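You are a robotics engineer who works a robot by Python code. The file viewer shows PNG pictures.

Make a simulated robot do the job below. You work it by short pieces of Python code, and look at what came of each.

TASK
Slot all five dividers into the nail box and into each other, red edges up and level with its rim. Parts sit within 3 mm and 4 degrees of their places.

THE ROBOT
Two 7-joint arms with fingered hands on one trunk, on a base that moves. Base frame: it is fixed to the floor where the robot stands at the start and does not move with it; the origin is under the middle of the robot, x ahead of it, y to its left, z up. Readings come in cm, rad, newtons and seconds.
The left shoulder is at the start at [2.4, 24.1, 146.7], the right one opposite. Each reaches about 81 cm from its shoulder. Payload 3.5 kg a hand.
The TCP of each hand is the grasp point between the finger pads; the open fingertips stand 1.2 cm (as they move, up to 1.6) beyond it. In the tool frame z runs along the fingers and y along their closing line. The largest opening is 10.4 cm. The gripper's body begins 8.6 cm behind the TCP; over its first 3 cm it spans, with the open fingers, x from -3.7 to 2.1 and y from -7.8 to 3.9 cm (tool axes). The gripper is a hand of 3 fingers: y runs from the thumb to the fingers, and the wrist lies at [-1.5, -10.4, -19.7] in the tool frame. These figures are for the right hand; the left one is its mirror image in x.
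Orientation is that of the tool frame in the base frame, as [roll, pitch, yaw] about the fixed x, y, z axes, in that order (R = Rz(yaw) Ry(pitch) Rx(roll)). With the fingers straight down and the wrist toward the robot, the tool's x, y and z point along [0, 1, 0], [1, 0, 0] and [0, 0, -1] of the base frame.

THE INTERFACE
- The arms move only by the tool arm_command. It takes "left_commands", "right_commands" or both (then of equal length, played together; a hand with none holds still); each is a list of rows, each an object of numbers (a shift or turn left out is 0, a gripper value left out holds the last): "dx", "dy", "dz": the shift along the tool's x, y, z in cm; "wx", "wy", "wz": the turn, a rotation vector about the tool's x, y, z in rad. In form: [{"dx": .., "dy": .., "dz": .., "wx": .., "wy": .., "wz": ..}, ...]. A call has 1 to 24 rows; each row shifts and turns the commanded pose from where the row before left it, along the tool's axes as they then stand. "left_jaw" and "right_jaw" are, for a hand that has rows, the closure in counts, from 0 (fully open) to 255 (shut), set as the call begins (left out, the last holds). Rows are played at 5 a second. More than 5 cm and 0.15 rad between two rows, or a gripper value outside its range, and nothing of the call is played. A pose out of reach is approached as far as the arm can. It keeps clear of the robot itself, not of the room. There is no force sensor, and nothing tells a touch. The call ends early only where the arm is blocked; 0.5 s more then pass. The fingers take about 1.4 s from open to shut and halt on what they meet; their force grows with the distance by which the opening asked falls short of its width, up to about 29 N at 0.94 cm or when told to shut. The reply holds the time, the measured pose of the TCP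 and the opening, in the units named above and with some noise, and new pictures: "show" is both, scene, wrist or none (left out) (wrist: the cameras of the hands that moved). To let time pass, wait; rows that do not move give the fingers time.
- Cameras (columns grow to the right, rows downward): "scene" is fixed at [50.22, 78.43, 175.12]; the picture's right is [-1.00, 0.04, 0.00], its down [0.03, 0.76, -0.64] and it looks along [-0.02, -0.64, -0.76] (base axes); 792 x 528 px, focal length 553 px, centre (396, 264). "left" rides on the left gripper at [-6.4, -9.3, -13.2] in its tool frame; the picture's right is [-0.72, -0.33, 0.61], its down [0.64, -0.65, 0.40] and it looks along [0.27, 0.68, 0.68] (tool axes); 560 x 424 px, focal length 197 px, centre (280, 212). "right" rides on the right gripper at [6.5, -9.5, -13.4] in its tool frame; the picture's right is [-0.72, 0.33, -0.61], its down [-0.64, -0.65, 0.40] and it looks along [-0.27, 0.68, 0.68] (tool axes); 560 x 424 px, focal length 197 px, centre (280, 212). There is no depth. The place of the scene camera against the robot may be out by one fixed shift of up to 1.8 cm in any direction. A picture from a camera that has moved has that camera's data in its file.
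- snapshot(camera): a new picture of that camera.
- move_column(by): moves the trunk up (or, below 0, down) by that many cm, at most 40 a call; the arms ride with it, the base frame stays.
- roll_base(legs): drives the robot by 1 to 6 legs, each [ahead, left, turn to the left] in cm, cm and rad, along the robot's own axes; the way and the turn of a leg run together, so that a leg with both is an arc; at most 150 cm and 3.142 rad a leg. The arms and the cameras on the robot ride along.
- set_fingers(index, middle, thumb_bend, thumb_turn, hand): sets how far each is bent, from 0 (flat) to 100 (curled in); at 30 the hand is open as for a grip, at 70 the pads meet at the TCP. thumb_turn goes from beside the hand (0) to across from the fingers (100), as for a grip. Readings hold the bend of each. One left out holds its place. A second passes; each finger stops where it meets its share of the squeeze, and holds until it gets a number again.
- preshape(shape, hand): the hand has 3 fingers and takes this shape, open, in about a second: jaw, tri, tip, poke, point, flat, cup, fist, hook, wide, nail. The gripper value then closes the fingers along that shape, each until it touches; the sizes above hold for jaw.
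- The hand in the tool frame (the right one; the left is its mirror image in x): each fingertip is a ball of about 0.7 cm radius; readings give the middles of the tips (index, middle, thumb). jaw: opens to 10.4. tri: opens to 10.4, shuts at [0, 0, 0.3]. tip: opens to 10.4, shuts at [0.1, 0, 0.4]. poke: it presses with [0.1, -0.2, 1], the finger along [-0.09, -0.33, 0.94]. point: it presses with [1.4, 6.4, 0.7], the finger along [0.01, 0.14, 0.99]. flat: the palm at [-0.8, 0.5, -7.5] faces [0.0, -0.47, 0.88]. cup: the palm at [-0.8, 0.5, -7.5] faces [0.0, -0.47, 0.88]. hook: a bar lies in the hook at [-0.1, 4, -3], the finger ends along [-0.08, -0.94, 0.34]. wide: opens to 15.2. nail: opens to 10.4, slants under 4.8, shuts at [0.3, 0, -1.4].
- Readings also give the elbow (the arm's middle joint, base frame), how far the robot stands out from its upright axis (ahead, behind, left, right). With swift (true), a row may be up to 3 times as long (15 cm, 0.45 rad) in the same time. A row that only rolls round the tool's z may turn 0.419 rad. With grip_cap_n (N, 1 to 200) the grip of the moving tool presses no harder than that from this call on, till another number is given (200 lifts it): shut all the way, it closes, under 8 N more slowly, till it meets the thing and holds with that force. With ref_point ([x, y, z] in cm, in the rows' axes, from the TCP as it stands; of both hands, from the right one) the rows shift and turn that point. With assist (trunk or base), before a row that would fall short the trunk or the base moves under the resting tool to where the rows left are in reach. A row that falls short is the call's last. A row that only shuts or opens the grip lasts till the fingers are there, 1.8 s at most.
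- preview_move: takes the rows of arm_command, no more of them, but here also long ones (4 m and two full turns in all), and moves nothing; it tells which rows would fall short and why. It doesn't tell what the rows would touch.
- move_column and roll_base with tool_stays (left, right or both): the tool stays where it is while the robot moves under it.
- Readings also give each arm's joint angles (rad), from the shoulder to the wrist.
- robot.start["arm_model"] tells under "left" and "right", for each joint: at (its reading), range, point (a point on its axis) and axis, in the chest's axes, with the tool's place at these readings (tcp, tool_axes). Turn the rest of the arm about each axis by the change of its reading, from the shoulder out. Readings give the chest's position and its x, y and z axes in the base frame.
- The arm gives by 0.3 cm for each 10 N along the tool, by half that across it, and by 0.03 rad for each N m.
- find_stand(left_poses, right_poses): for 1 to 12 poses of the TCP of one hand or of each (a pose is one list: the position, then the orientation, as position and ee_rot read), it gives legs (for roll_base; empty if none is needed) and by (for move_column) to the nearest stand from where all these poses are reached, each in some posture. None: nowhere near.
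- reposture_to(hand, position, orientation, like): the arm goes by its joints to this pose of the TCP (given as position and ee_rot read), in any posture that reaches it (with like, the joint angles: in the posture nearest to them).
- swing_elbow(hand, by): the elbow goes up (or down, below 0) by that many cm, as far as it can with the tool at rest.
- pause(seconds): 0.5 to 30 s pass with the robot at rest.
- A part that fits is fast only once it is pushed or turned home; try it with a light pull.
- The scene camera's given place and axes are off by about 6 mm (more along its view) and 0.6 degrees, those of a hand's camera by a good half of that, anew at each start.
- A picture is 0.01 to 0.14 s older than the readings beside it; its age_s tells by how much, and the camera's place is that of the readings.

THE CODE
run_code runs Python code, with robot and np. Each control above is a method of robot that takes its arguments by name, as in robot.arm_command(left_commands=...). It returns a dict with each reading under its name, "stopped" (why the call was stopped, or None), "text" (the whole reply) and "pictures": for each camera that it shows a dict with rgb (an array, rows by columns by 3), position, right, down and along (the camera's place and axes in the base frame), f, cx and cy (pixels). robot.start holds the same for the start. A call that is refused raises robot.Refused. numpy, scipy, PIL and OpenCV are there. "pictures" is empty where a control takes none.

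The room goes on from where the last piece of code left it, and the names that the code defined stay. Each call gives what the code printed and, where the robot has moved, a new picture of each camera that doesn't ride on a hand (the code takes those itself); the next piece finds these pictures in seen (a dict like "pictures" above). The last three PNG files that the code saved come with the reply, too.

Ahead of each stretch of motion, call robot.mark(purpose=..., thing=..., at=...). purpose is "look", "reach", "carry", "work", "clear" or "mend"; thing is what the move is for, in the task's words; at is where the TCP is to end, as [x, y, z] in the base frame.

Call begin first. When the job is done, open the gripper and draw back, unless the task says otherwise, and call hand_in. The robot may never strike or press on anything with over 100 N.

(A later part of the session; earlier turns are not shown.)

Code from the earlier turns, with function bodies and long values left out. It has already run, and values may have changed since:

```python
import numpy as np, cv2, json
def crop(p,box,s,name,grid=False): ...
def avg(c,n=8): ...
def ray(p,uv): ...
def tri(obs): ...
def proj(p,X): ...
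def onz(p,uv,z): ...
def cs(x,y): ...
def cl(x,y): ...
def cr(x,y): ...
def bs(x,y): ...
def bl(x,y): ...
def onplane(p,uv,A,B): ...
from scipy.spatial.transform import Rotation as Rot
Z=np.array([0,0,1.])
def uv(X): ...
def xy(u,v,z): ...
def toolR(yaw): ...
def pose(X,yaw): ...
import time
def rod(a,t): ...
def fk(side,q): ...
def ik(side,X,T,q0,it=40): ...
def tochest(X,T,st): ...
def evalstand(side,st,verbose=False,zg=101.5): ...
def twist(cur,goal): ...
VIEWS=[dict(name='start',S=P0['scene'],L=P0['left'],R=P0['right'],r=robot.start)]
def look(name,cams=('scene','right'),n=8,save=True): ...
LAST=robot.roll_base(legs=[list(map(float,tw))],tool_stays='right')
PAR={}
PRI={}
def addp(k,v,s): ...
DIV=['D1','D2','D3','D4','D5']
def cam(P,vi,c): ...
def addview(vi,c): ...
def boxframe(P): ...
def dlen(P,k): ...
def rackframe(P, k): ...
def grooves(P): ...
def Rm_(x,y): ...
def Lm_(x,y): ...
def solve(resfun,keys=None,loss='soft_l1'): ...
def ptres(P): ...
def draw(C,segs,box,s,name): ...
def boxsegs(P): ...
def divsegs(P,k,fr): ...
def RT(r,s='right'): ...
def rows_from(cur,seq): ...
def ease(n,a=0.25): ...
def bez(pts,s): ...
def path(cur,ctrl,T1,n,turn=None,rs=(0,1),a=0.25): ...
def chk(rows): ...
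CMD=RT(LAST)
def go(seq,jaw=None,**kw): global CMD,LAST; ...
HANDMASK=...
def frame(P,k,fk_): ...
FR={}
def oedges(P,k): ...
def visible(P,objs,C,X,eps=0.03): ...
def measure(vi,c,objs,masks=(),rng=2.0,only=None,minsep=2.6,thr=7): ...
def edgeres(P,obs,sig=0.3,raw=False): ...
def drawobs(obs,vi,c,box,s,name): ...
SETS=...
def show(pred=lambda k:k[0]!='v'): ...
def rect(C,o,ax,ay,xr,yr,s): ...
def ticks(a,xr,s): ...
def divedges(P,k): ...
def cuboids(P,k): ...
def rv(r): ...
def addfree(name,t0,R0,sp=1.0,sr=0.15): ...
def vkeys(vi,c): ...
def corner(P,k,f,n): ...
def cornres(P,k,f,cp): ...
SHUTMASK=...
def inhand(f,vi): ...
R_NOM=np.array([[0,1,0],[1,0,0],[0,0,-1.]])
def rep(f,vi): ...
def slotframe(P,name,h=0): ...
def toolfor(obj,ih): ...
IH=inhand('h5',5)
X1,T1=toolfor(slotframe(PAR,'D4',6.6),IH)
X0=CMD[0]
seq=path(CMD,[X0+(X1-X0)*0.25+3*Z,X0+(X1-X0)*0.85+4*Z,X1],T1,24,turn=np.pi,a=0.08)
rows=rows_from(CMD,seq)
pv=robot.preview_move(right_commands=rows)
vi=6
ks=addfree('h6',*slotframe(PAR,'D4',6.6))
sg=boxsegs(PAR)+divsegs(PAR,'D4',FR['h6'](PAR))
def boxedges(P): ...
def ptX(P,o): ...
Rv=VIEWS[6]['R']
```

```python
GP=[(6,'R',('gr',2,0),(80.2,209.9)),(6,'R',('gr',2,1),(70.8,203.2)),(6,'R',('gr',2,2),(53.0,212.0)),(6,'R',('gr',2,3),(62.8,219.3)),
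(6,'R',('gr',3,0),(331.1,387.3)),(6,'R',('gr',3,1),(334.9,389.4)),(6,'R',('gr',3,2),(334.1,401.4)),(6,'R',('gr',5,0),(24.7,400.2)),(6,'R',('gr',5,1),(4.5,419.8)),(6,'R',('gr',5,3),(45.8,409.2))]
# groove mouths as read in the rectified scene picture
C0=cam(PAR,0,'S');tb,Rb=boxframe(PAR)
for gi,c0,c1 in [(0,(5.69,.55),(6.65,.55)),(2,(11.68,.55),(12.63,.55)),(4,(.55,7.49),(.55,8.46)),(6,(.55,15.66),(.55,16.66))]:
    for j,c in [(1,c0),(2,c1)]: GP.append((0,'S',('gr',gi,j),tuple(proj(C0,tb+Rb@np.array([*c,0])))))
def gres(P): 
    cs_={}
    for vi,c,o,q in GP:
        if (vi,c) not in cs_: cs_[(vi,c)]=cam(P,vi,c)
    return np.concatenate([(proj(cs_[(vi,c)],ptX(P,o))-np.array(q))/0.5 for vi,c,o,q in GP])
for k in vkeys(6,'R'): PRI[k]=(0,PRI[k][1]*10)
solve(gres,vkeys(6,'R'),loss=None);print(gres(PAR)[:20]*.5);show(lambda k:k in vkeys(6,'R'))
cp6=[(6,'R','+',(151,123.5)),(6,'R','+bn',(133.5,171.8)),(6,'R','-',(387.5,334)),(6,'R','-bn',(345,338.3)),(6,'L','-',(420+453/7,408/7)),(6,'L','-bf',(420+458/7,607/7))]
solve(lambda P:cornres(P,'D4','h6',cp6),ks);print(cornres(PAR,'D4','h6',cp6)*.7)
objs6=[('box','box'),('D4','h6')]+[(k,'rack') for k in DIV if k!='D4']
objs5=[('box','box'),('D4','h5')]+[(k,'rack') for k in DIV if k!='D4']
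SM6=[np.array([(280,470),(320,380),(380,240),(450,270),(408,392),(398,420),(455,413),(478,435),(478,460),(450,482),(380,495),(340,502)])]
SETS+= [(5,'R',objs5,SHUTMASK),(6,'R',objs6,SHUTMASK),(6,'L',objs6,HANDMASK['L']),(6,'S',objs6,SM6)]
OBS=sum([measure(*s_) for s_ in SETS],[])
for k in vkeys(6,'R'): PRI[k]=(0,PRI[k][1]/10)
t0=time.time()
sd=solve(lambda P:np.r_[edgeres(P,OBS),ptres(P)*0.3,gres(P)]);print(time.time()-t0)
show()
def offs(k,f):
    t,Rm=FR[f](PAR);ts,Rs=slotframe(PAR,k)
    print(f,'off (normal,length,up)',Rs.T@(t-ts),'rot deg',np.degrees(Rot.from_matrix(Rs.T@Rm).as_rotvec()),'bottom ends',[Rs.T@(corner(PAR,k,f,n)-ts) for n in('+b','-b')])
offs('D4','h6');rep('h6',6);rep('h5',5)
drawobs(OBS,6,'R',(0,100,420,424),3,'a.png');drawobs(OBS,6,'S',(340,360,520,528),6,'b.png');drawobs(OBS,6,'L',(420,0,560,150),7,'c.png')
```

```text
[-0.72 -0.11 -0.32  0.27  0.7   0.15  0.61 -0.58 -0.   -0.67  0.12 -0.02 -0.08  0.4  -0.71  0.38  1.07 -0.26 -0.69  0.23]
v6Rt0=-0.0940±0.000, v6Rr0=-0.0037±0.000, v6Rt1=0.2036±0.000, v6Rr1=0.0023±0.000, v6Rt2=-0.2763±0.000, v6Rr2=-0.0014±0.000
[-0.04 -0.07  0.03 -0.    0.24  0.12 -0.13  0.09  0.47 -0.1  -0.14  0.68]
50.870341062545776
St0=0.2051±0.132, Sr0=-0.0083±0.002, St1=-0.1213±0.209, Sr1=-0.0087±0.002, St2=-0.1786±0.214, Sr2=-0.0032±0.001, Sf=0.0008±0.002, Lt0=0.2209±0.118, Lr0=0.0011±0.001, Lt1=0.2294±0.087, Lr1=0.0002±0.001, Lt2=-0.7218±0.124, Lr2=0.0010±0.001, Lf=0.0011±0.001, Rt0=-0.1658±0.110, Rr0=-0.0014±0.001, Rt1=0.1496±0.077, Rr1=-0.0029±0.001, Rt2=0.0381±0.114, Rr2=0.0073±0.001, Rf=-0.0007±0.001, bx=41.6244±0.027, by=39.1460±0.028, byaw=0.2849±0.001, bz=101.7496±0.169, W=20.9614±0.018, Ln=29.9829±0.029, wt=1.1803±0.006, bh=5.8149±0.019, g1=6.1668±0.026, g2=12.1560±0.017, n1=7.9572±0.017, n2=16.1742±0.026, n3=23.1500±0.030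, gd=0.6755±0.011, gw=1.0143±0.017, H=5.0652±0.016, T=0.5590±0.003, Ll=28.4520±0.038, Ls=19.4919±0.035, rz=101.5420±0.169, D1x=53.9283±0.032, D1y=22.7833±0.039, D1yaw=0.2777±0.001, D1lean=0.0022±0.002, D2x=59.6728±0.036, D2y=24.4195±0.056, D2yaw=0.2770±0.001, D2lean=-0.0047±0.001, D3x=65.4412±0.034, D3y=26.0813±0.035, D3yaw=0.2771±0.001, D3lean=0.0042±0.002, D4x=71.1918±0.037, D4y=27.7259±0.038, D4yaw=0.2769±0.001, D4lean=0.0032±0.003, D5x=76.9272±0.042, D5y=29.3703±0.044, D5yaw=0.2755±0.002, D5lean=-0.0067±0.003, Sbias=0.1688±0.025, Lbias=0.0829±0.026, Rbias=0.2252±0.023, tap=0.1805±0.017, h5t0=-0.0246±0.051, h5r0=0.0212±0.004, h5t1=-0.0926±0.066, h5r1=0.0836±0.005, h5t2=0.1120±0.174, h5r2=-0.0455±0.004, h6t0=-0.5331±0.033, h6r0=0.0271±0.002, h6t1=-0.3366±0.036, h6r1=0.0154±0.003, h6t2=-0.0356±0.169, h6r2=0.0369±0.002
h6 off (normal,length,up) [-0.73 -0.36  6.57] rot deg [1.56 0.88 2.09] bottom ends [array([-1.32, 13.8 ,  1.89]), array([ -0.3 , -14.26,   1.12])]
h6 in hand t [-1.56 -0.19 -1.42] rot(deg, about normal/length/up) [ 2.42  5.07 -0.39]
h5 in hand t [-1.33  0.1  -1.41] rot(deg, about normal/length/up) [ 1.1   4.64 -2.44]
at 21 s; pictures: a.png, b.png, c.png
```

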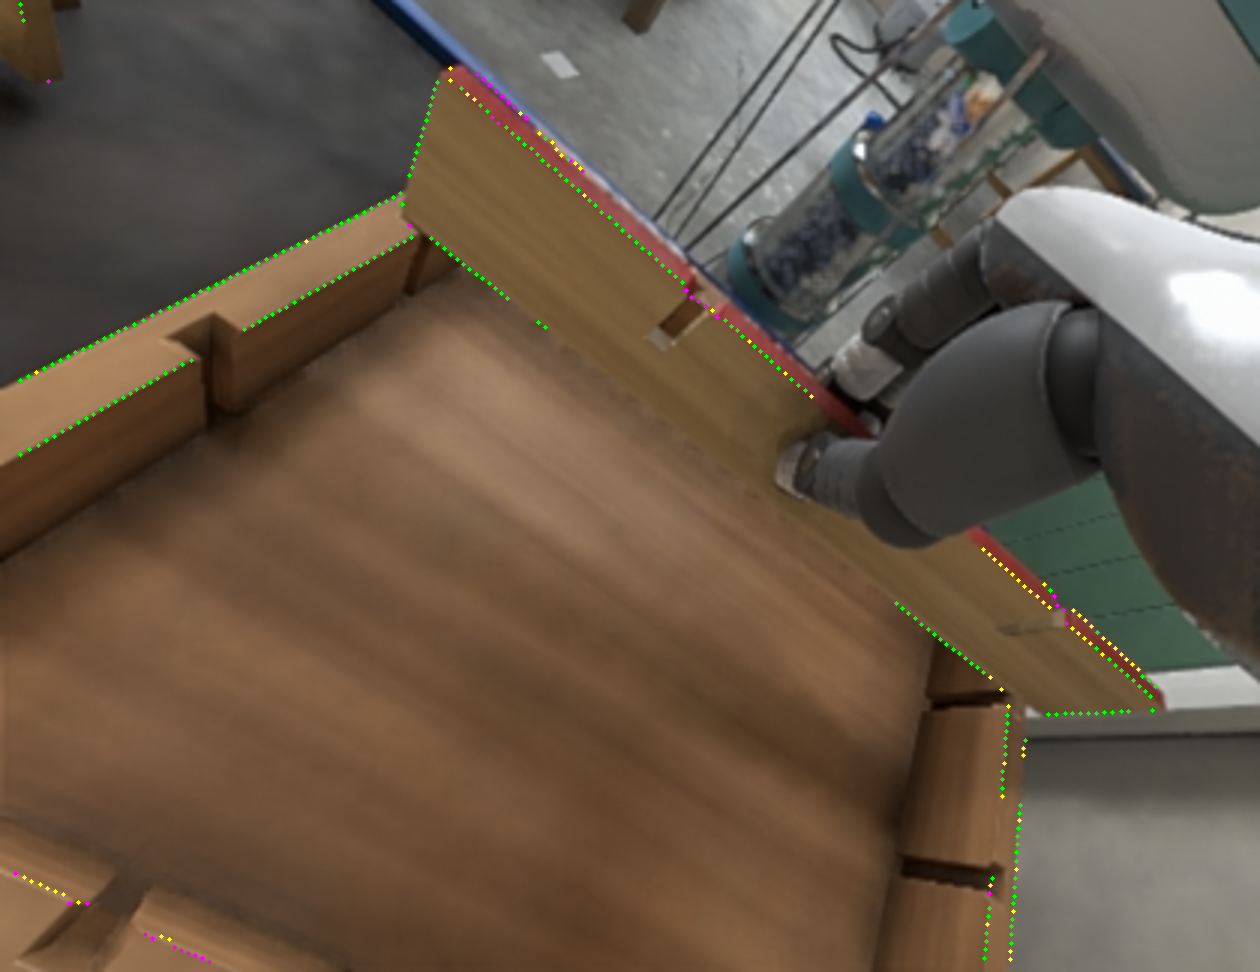

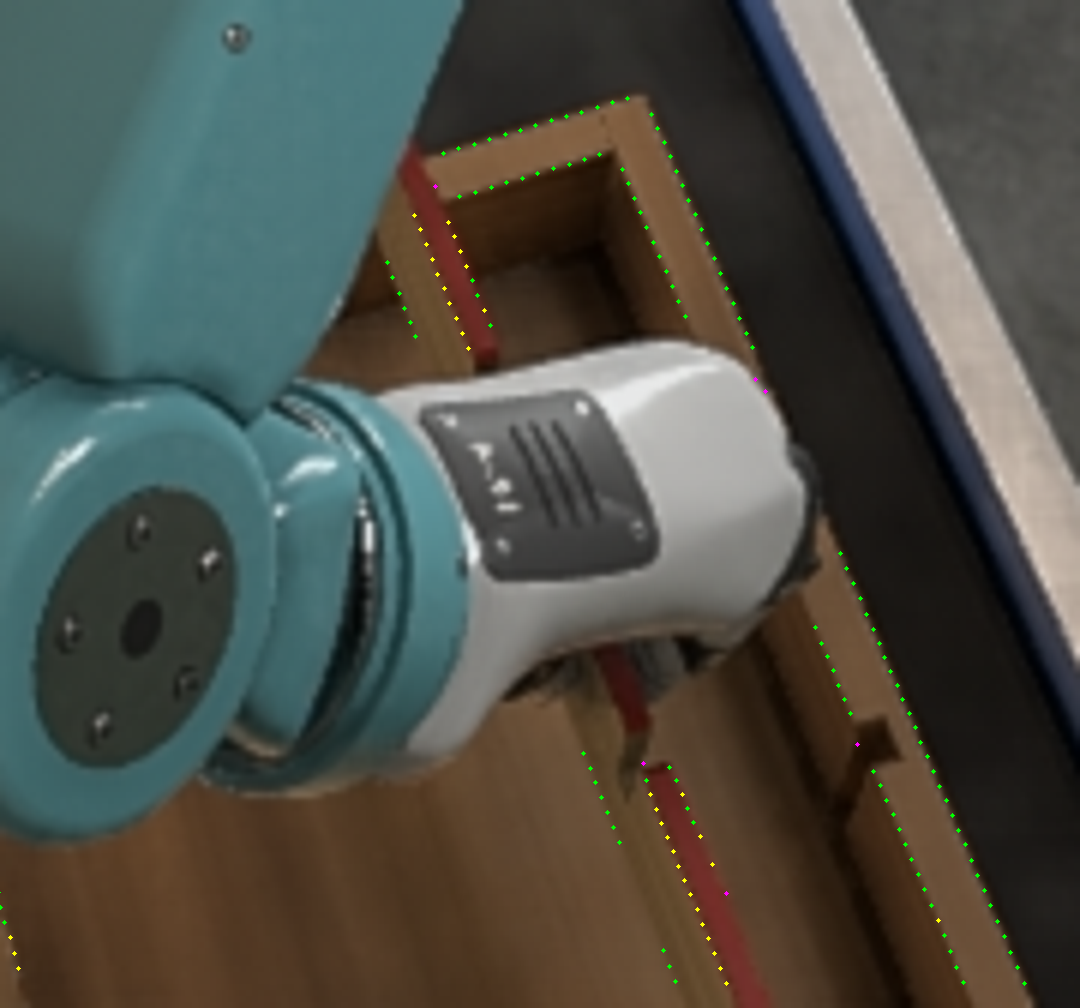

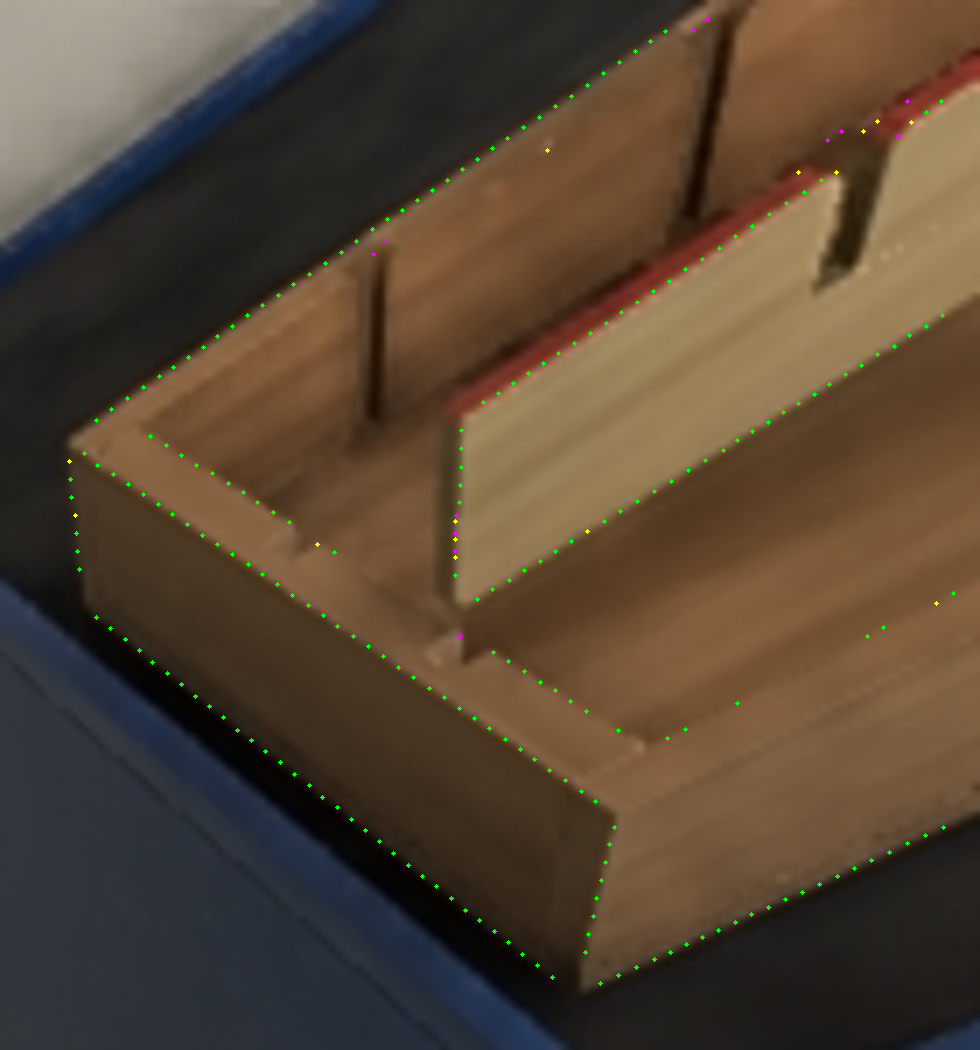

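```python
def corrected(f,target):
    t,Rm=FR[f](PAR);D=target[1]@Rm.T
    return target[0]+D@(CMD[0]-t),D@CMD[1]
def fitheld(k,name,init,vi,others,cams,masksS=(),cp=None,iters=3,rng=3.0,quiet=False):
    ks=addfree(name,*init);objs=[('box','box'),(k,name)]+others
    vk=sum([vkeys(vi,c) for c in cams if c!='S'],[])
    if cp: solve(lambda P:cornres(P,k,name,cp),ks)
    for it in range(iters):
        ob=[]
        for c in cams: ob+=measure(vi,c,objs,{'R':SHUTMASK,'L':HANDMASK['L'],'S':masksS}[c],rng=rng if it<iters-1 else 1.5)
        sd_=solve(lambda P:np.r_[edgeres(P,ob),(cornres(P,k,name,cp)*.3 if cp else [])],ks+vk)
    r=np.concatenate([d for o,d in zip(ob,edgeres(PAR,ob,raw=True)) if o['f']==name])
    print('n',len(r),'median res',np.median(np.abs(r)),'sd',np.array([sd_[x] for x in ks])*[1,1,1,57,57,57])
    offs(k,name);rep(name,vi);return ob
def held_now(ih):
    X,T=RT(LAST);return X+T@ih[0],T@ih[1]
def newview(name,cams=('scene','left','right')):
    look(name,cams,save=False);vi=len(VIEWS)-1
    for c in cams: addview(vi,c[0].upper())
    return vi
IH=inhand('h6',6)
X1,T1=corrected('h6',slotframe(PAR,'D4',5.07+0.7))
go(path(CMD,[X1+0.4*Z,X1],T1,4,a=0.4))
vi=newview('lowD4')
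RACK=[(k,'rack') for k in DIV if k!='D4']
ob=fitheld('D4','h7',held_now(IH),vi,RACK,'RLS',SM6)
drawobs(ob,vi,'R',(0,100,420,424),3,'a.png');drawobs(ob,vi,'S',(340,360,520,528),5,'b.png');drawobs(ob,vi,'L',(420,0,560,150),6,'c.png')
```

```text
t 21.8 stopped None pos [ 43.58  53.74 106.21] err [0.17 0.01 0.11] rot err(mrad) [ 4.84  1.19 -2.99] grip 0.08 q [1.145, 0.267, -1.501, 0.803, 1.862, -1.733, -2.36] tips [[0.72, 0.32, 0.47], [-0.7, 0.51, 0.27], [0.2, -1.07, 0.14]]
n 353 median res 0.216964803131986 sd [0.01 0.02 0.02 0.09 0.15 0.07]
h7 off (normal,length,up) [-0.01 -0.01  5.8 ] rot deg [-0.55 -0.29 -0.2 ] bottom ends [array([ 0.07, 13.99,  0.6 ]), array([ -0.03, -14.1 ,   0.87])]
h7 in hand t [-1.61 -0.09 -1.28] rot(deg, about normal/length/up) [ 2.29  4.97 -0.59]
at 22 s; pictures: scene, a.png, b.png, c.png
```

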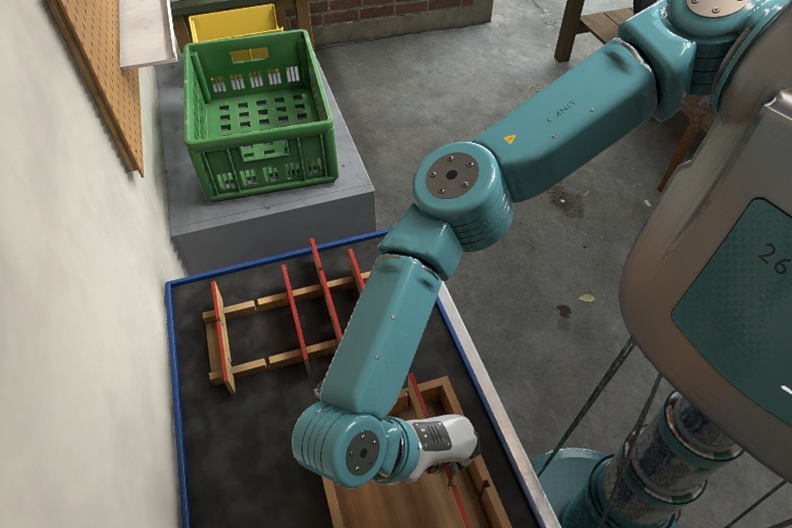

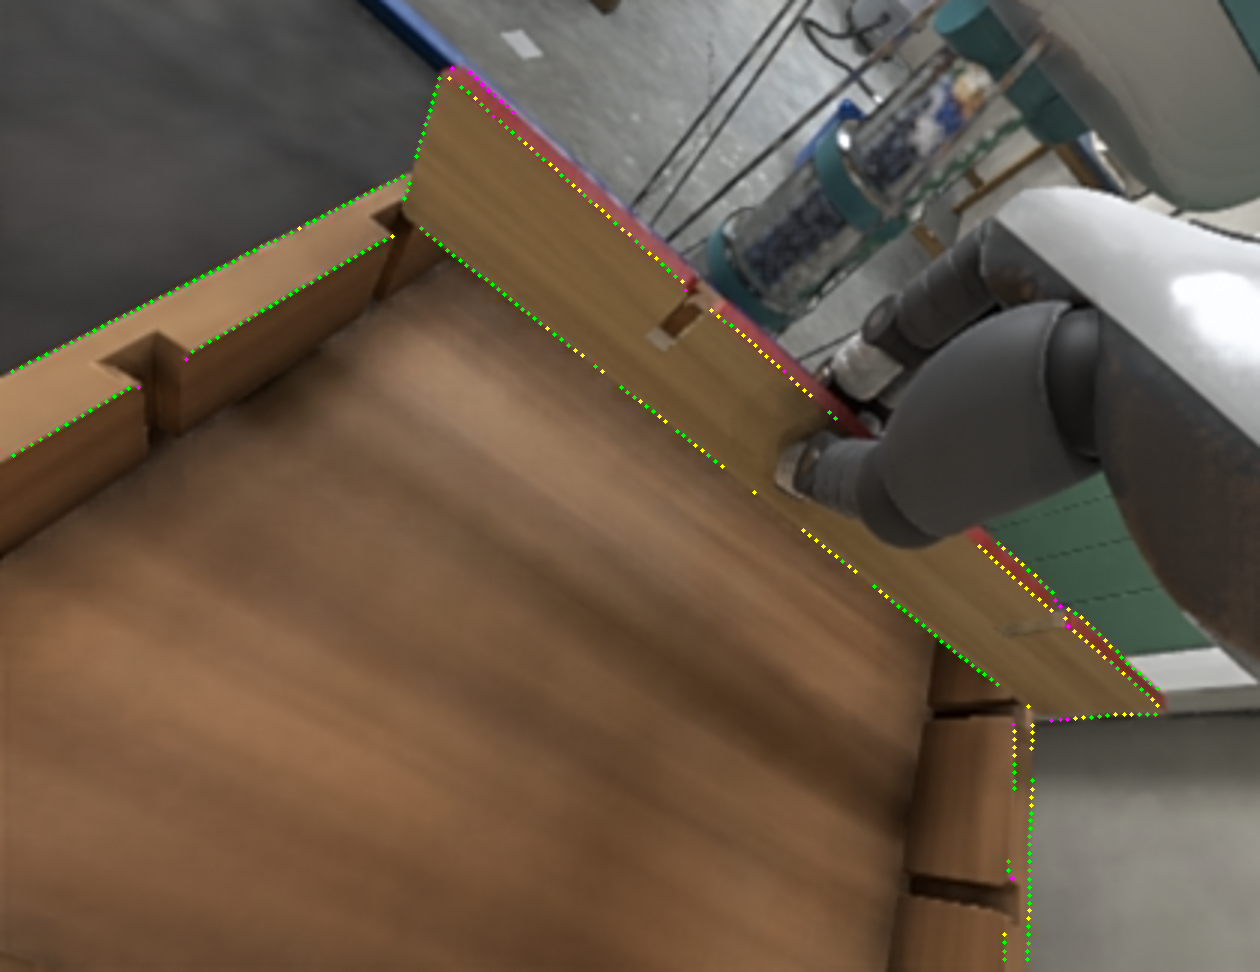

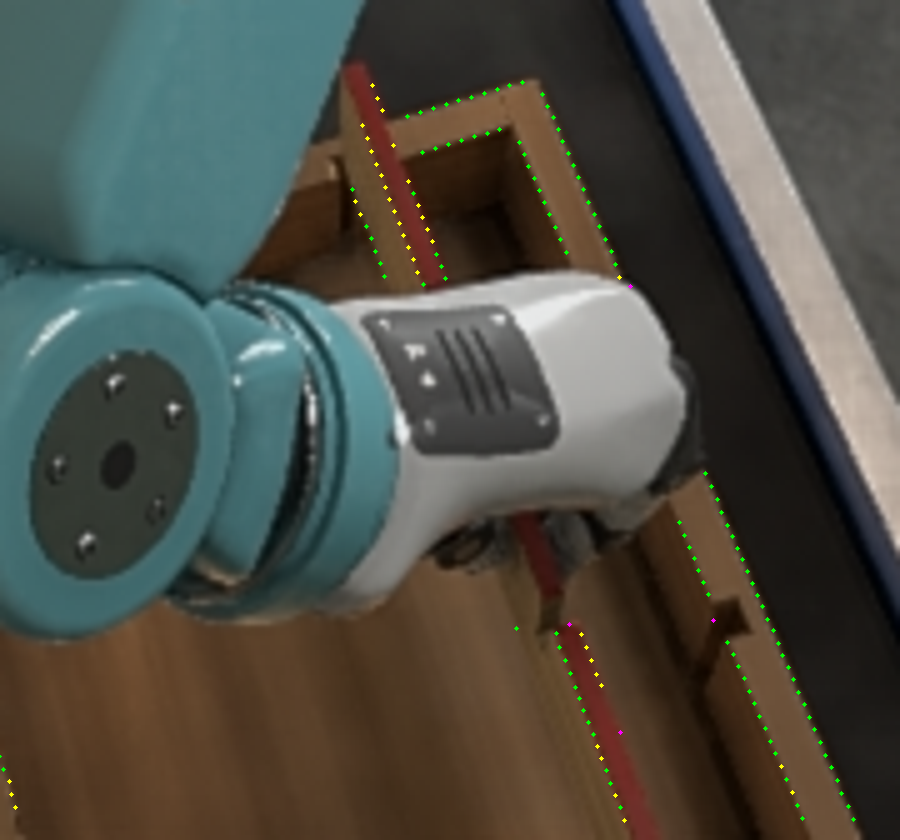

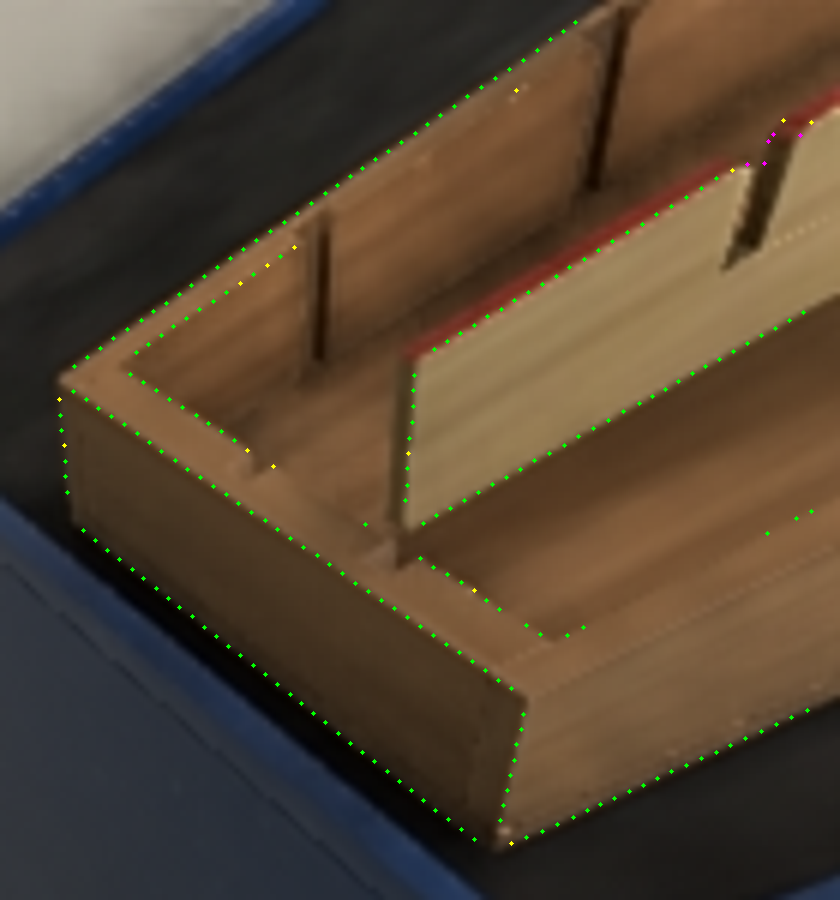

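```python
def blend(a,b,s):
    return a[0]+(b[0]-a[0])*s,a[1]@rv(Rot.from_matrix(a[1].T@b[1]).as_rotvec()*s)
IH=inhand('h7',7)
tgt=corrected('h7',slotframe(PAR,'D4',5.8));B=blend(CMD,tgt,0.6)
go([(B[0]-z*Z,B[1]) for z in (0.3,0.7,1.1,1.6,2.1,2.5)])
vi=newview('inD4')
ob=fitheld('D4','h8',held_now(IH),vi,RACK,'RLS',SM6)
drawobs(ob,vi,'R',(0,100,420,424),3,'a.png');drawobs(ob,vi,'S',(340,360,520,528),5,'b.png');drawobs(ob,vi,'L',(420,0,560,150),6,'c.png')
```

```text
t 23.4 stopped None pos [ 43.41  53.84 103.69] err [-0.    0.12  0.09] rot err(mrad) [ 2.32 -1.67 -6.26] grip 0.08 q [1.112, 0.199, -1.51, 0.661, 1.827, -1.717, -2.436] tips [[0.72, 0.32, 0.47], [-0.7, 0.51, 0.27], [0.2, -1.07, 0.14]]
n 330 median res 0.20036226169000854 sd [0.01 0.02 0.02 0.07 0.14 0.06]
h8 off (normal,length,up) [-0.05 -0.04  3.24] rot deg [-0.08  0.01 -0.09] bottom ends [array([-0.03, 13.99, -1.85]), array([ -0.07, -14.1 ,  -1.8 ])]
h8 in hand t [-1.49 -0.27 -1.27] rot(deg, about normal/length/up) [ 2.25  4.98 -0.41]
at 23 s; pictures: scene, a.png, b.png, c.png
```

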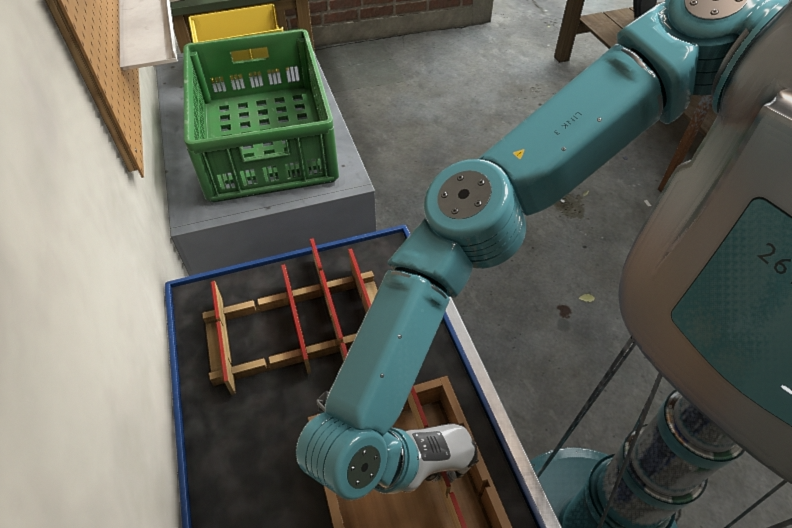

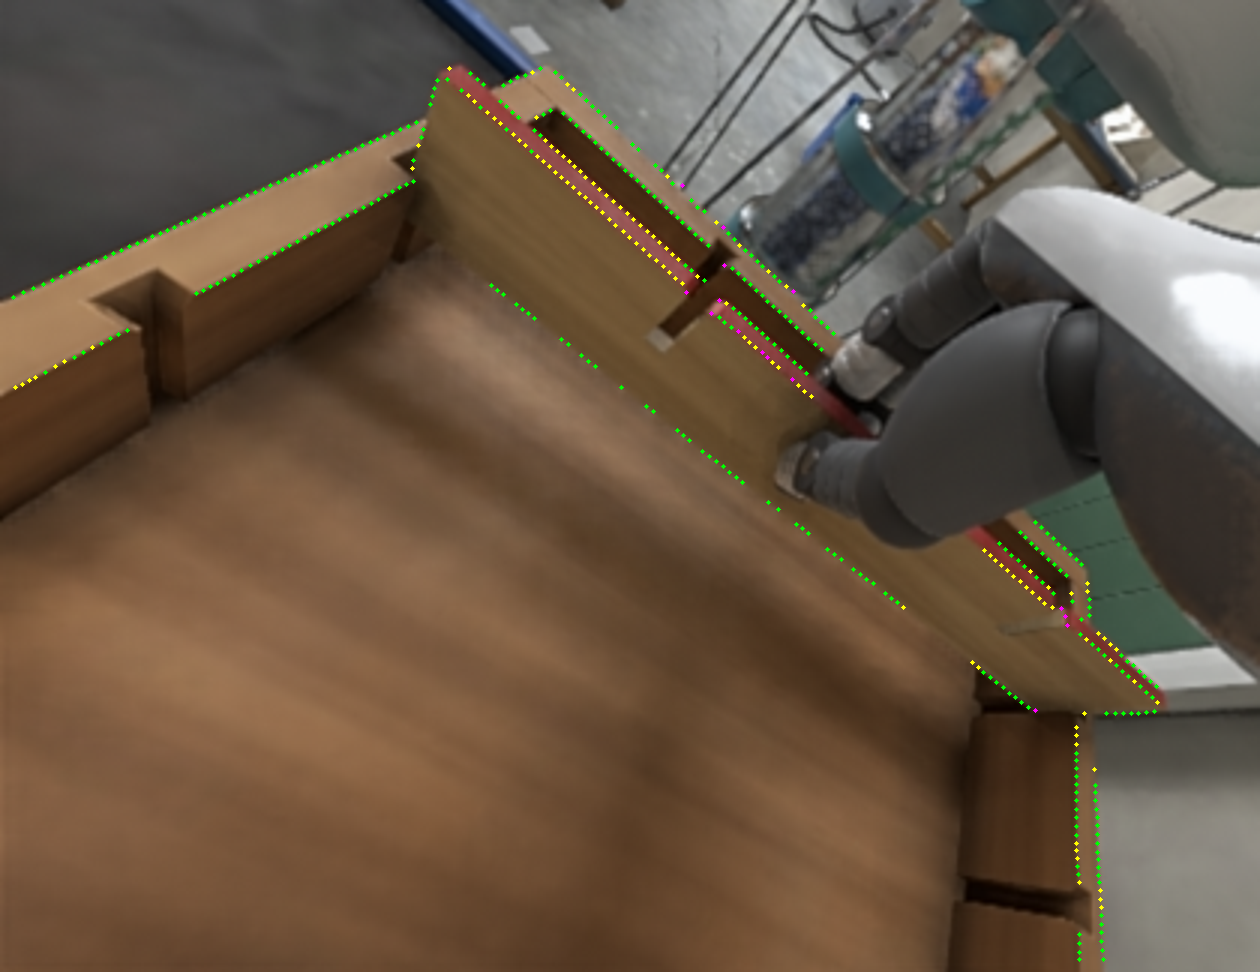

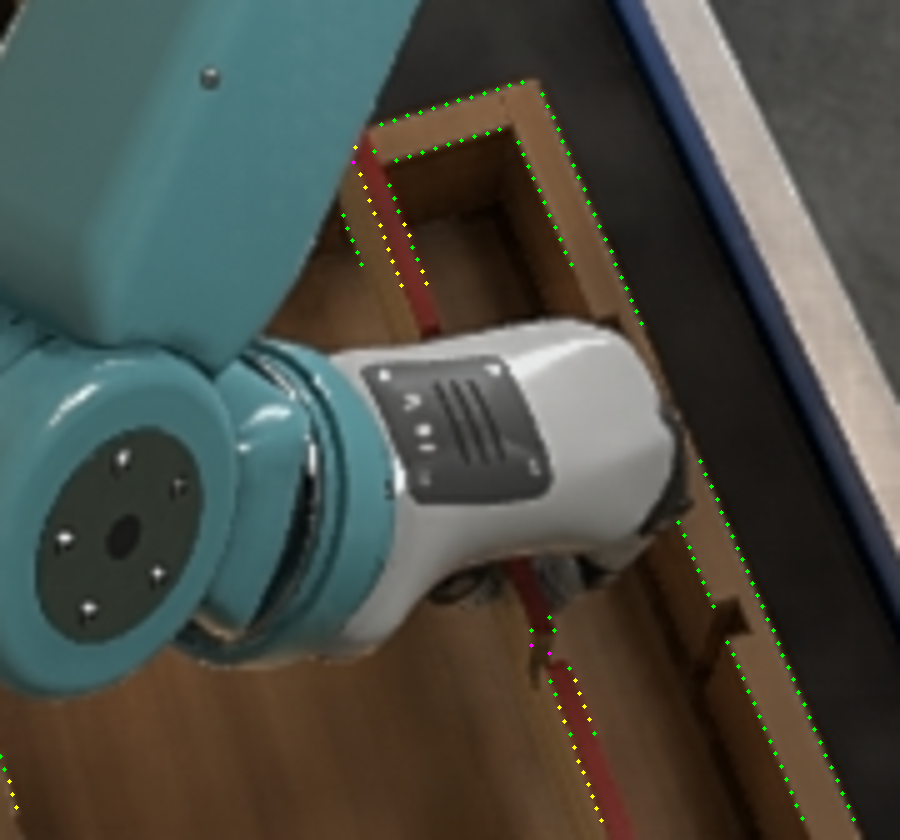

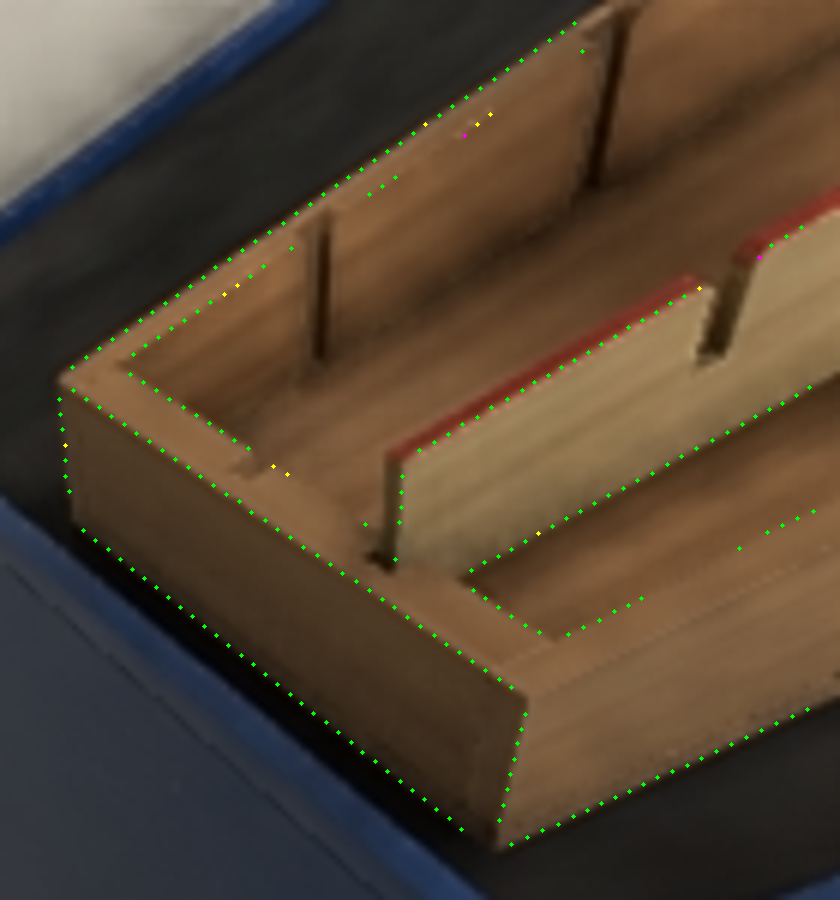

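```python
IH=inhand('h8',8)
seq=path(CMD,[CMD[0]-3.38*Z],CMD[1],6,a=0.35)
pv=robot.preview_move(right_commands=rows_from(CMD,seq));print(pv['text'])
robot.mark(purpose='work',thing='long divider with three top notches',at=list(map(float,seq[-1][0])))
go(seq)
vi=newview('homeD4')
ob=fitheld('D4','h9',held_now(IH),vi,RACK,'RLS',SM6)
crop(VIEWS[vi]['R'],(0,60,440,424),3,'a.png');drawobs(ob,vi,'S',(340,360,520,528),5,'b.png');drawobs(ob,vi,'L',(420,0,560,150),6,'c.png')
```

```text
every row is in reach
right fingertips at the last pose, as now bent (base frame): [[43.3, 53.0, 99.8], [42.8, 54.3, 100.0], [44.5, 53.9, 99.9]]
t 25.1 stopped None pos [ 43.67  53.82 100.46] err [0.26 0.1  0.24] rot err(mrad) [ 1.74  0.25 -4.18] grip 0.0 q [1.082, 0.042, -1.557, 0.323, 1.829, -1.71, -2.628] tips [[0.65, 0.55, 0.42], [-1.17, 0.52, 0.43], [0.21, -0.91, 0.17]]
n 53 median res 0.15677702549476583 sd [0.02 1.   0.04 0.27 0.48 0.1 ]
h9 off (normal,length,up) [ 0.04  0.05 -0.68] rot deg [ -0.97 -43.92  -0.42] bottom ends [array([ 3.74, 14.  , -4.5 ]), array([  3.38, -14.09,  -4.15])]
h9 in hand t [-1.46  0.   -0.56] rot(deg, about normal/length/up) [  1.05 -38.82  -1.68]
at 25 s; pictures: scene, a.png, b.png, c.png
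```

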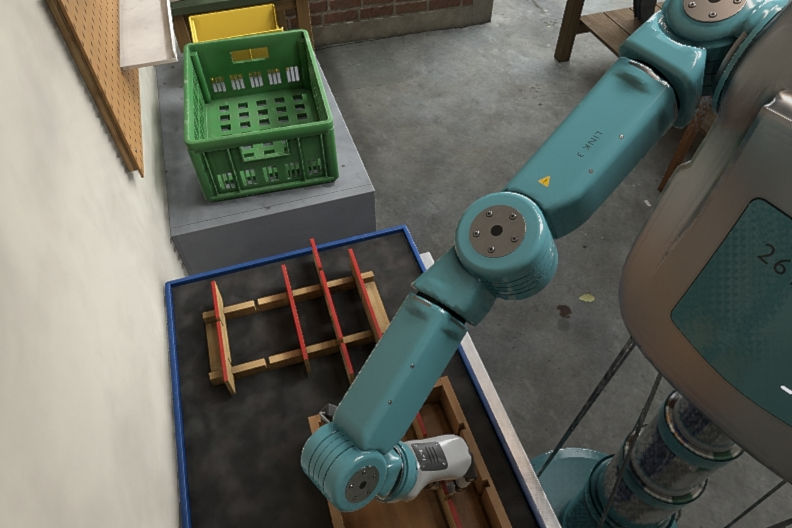

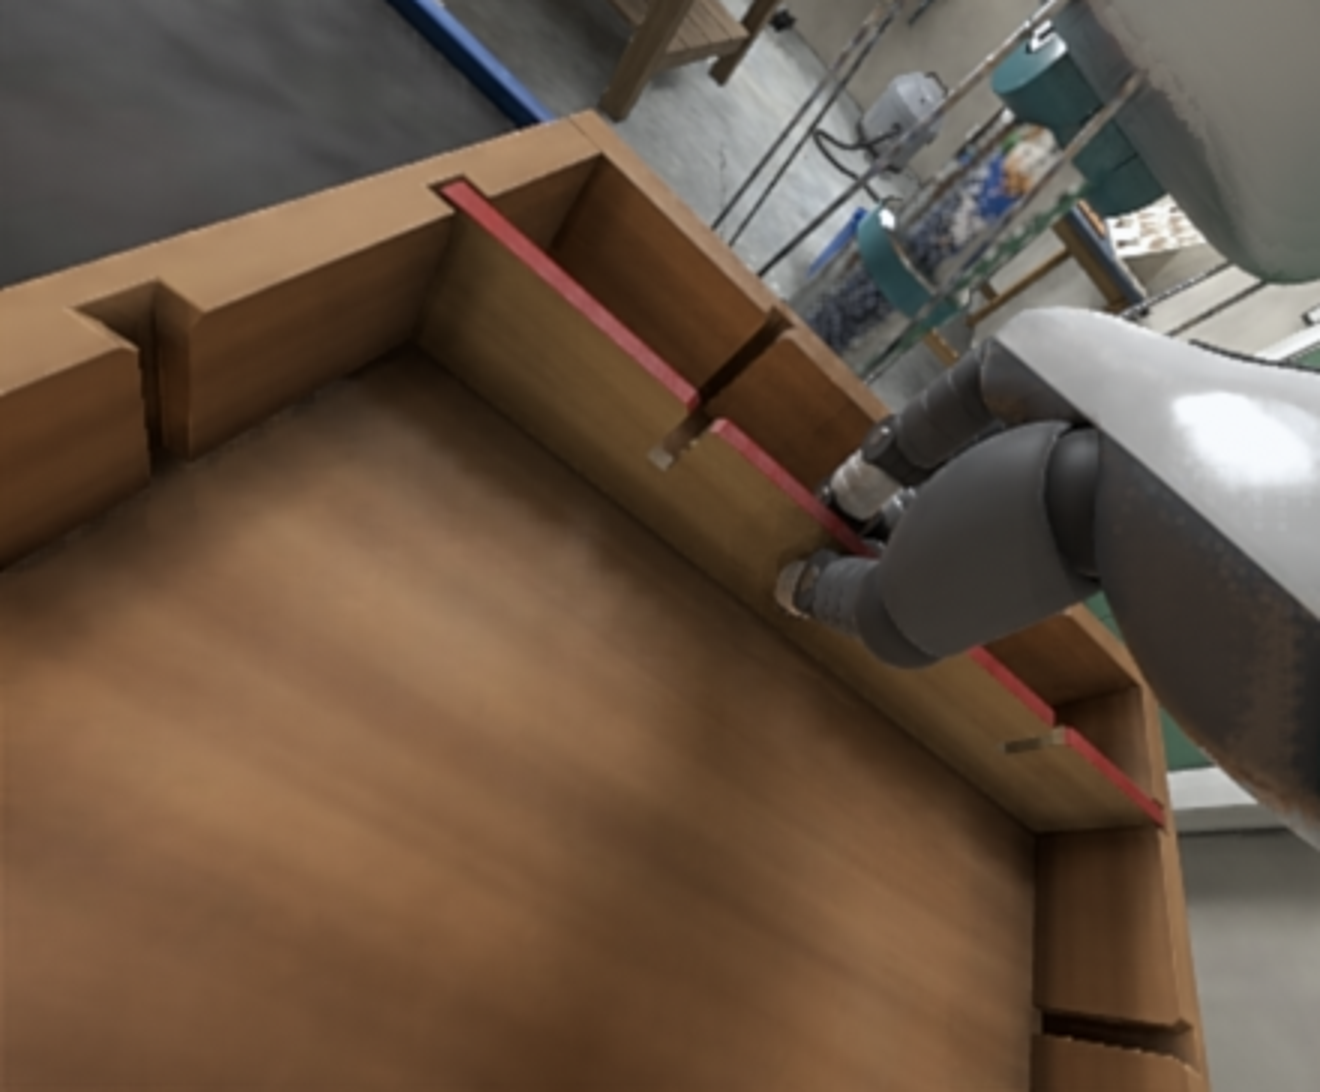

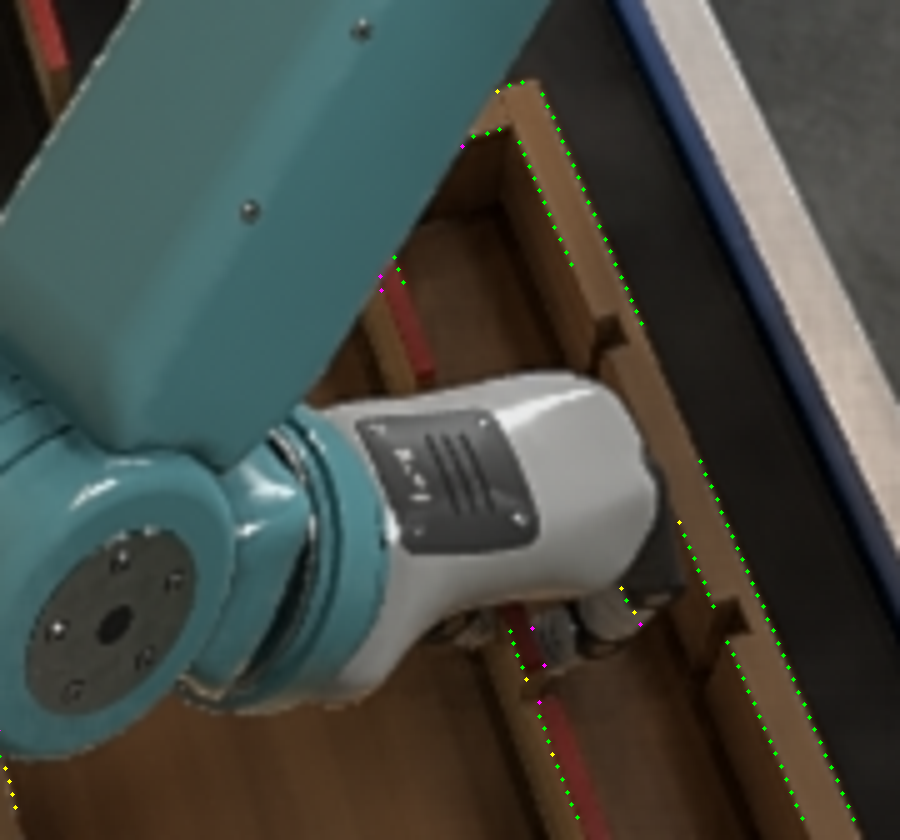

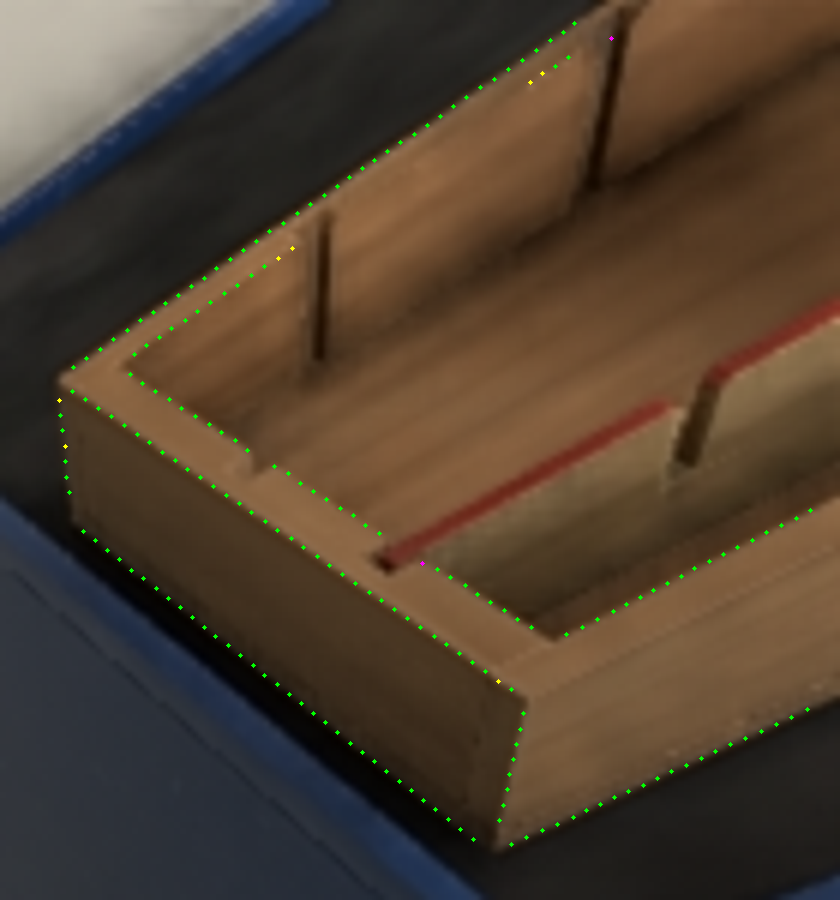

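```python
for k in DIV: FR['slot'+k]=(lambda P,k=k:slotframe(P,k,0))
def fitseat(k,name,vi,others,cams,masks,quiet=False):
    ks=addfree(name,*slotframe(PAR,k,0.05),sp=0.3,sr=0.02);objs=[('box','box'),(k,name)]+others
    vk=sum([vkeys(vi,c) for c in cams if c!='S'],[])
    for it in range(3):
        ob=[]
        for c in cams:
            if c!='S':
                o_=measure(vi,c,objs,masks[c],rng=3,only=['box']) 
                if it==0 and o_: solve(lambda P:edgeres(P,o_),vkeys(vi,c))
            ob+=measure(vi,c,objs,masks[c],rng=1.5,minsep=2.2)
        ob=[o for o in ob if o['k']=='box' or o['n'][0]=='t']
        solve(lambda P:edgeres(P,ob),ks+vk)
    t,Rm=FR[name](PAR);ts,Rs=slotframe(PAR,k)
    print(k,'n',sum(len(o['s']) for o in ob if o['f']==name),'top ends vs slot',[Rs.T@(corner(PAR,k,name,n)-ts) for n in '+-'])
    return ob
SM9=[np.array([(280,480),(320,400),(390,240),(480,270),(425,400),(410,432),(460,432),(482,460),(480,485),(450,498),(380,505),(340,520)])]
ob=fitseat('D4','s9',9,RACK,'RLS',{'R':SHUTMASK,'L':HANDMASK['L'],'S':SM9})
drawobs(ob,9,'R',(0,60,440,424),3,'a.png')
```

```text
D4 n 225 top ends vs slot [array([-0.06, 14.23,  0.1 ]), array([ -0.02, -14.23,   0.05])]
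at 25 s; pictures: a.png
```

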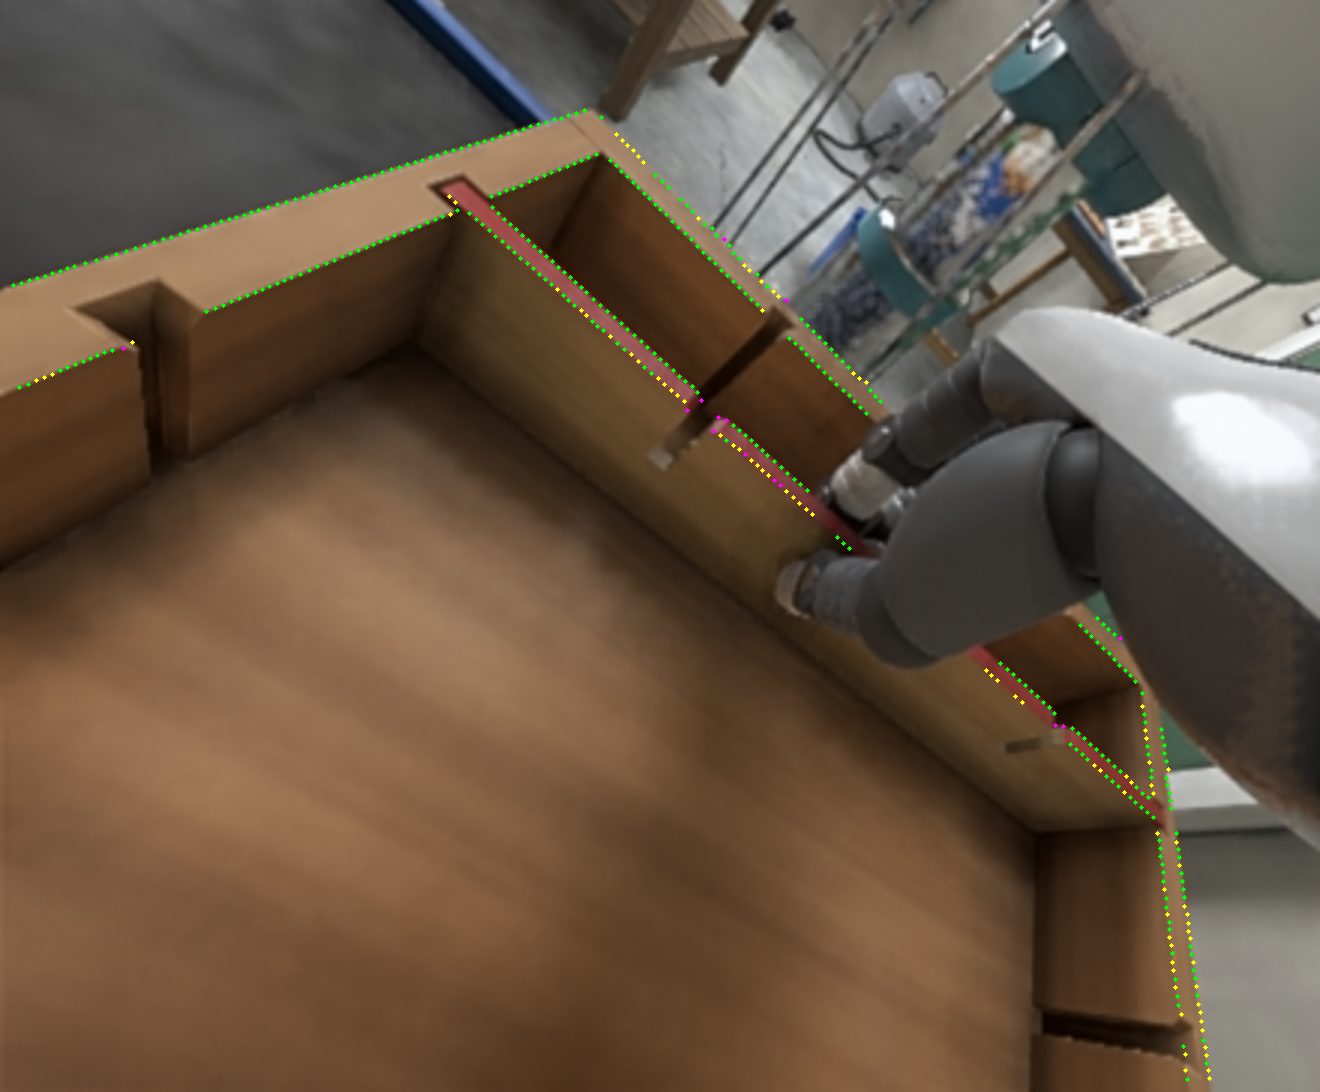

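```python
def ihnom(x,lean=4.0,depth=1.3): return np.array([-x,0.0,-depth]),R_NOM@rod(np.array([0,1.,0]),np.radians(lean))
IH5=ihnom(1.0);Xp,Tp=toolfor(rackframe(PAR,'D5'),IH5);print(Xp)
up=path(CMD,[CMD[0]+4.5*Z],CMD[1],4,a=0.4)
X0=up[-1][0];X1=Xp+4*Z
seq=path(up[-1],[X0+(X1-X0)*0.1+5*Z,X0+(X1-X0)*0.9+6*Z,X1],Tp,24,turn=-np.pi,a=0.08)
print(chk(rows_from(up[-1],seq)))
pv=robot.preview_move(right_commands=rows_from(CMD,[up[-1]]+seq[1::2]+[(Xp,Tp)]));print(pv['text'])
if 'every row is in reach' in pv['text']:
    robot.mark(purpose='clear',thing='long divider with three top notches',at=list(map(float,X0)))
    go([CMD]+up,jaw=180)
    vi=newview('clearD4')
    robot.mark(purpose='reach',thing='short divider with a top and a bottom notch',at=list(map(float,Xp)))
    go(seq)
    vi=newview('preD5',('scene','right'))
    RACK=[(k,'rack') for k in ['D1','D2','D3','D5']]
    sg=sum([divsegs(PAR,k,rackframe(PAR,k)) for k,_ in RACK],[])
    draw(cam(PAR,vi,'R'),sg,(0,100,420,424),3,'a.png')
    draw(cam(PAR,vi,'S'),sg+boxsegs(PAR)+divsegs(PAR,'D4',slotframe(PAR,'D4')),(195,225,525,528),4,'b.png')
```

```text
[ 76.75  30.36 100.25]
(np.float64(1.8668214670023644), np.float64(0.1393777273291575))
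every row is in reach
right fingertips at the last pose, as now bent (base frame): [[77.1, 31.2, 99.9], [77.6, 29.4, 99.9], [75.9, 30.4, 100.0]]
t 27.5 stopped None pos [ 43.5   53.81 104.73] err [0.09 0.09 0.01] rot err(mrad) [ 0.7 -3.2 -4.3] grip 3.06 q [1.148, 0.234, -1.555, 0.738, 1.883, -1.707, -2.395] tips [[0.63, 2.27, 0.39], [-1.09, 2.34, 0.46], [0.02, -2.41, 0.33]]
t 32.8 stopped None pos [ 76.78  30.32 104.15] err [ 0.03 -0.04 -0.1 ] rot err(mrad) [ 4.68 -1.85 -0.32] grip 3.06 q [1.173, 0.904, -1.801, 0.857, 1.251, -0.312, 0.656] tips [[0.63, 2.27, 0.39], [-1.09, 2.34, 0.46], [0.02, -2.41, 0.33]]
at 33 s; pictures: scene, a.png, b.png
```

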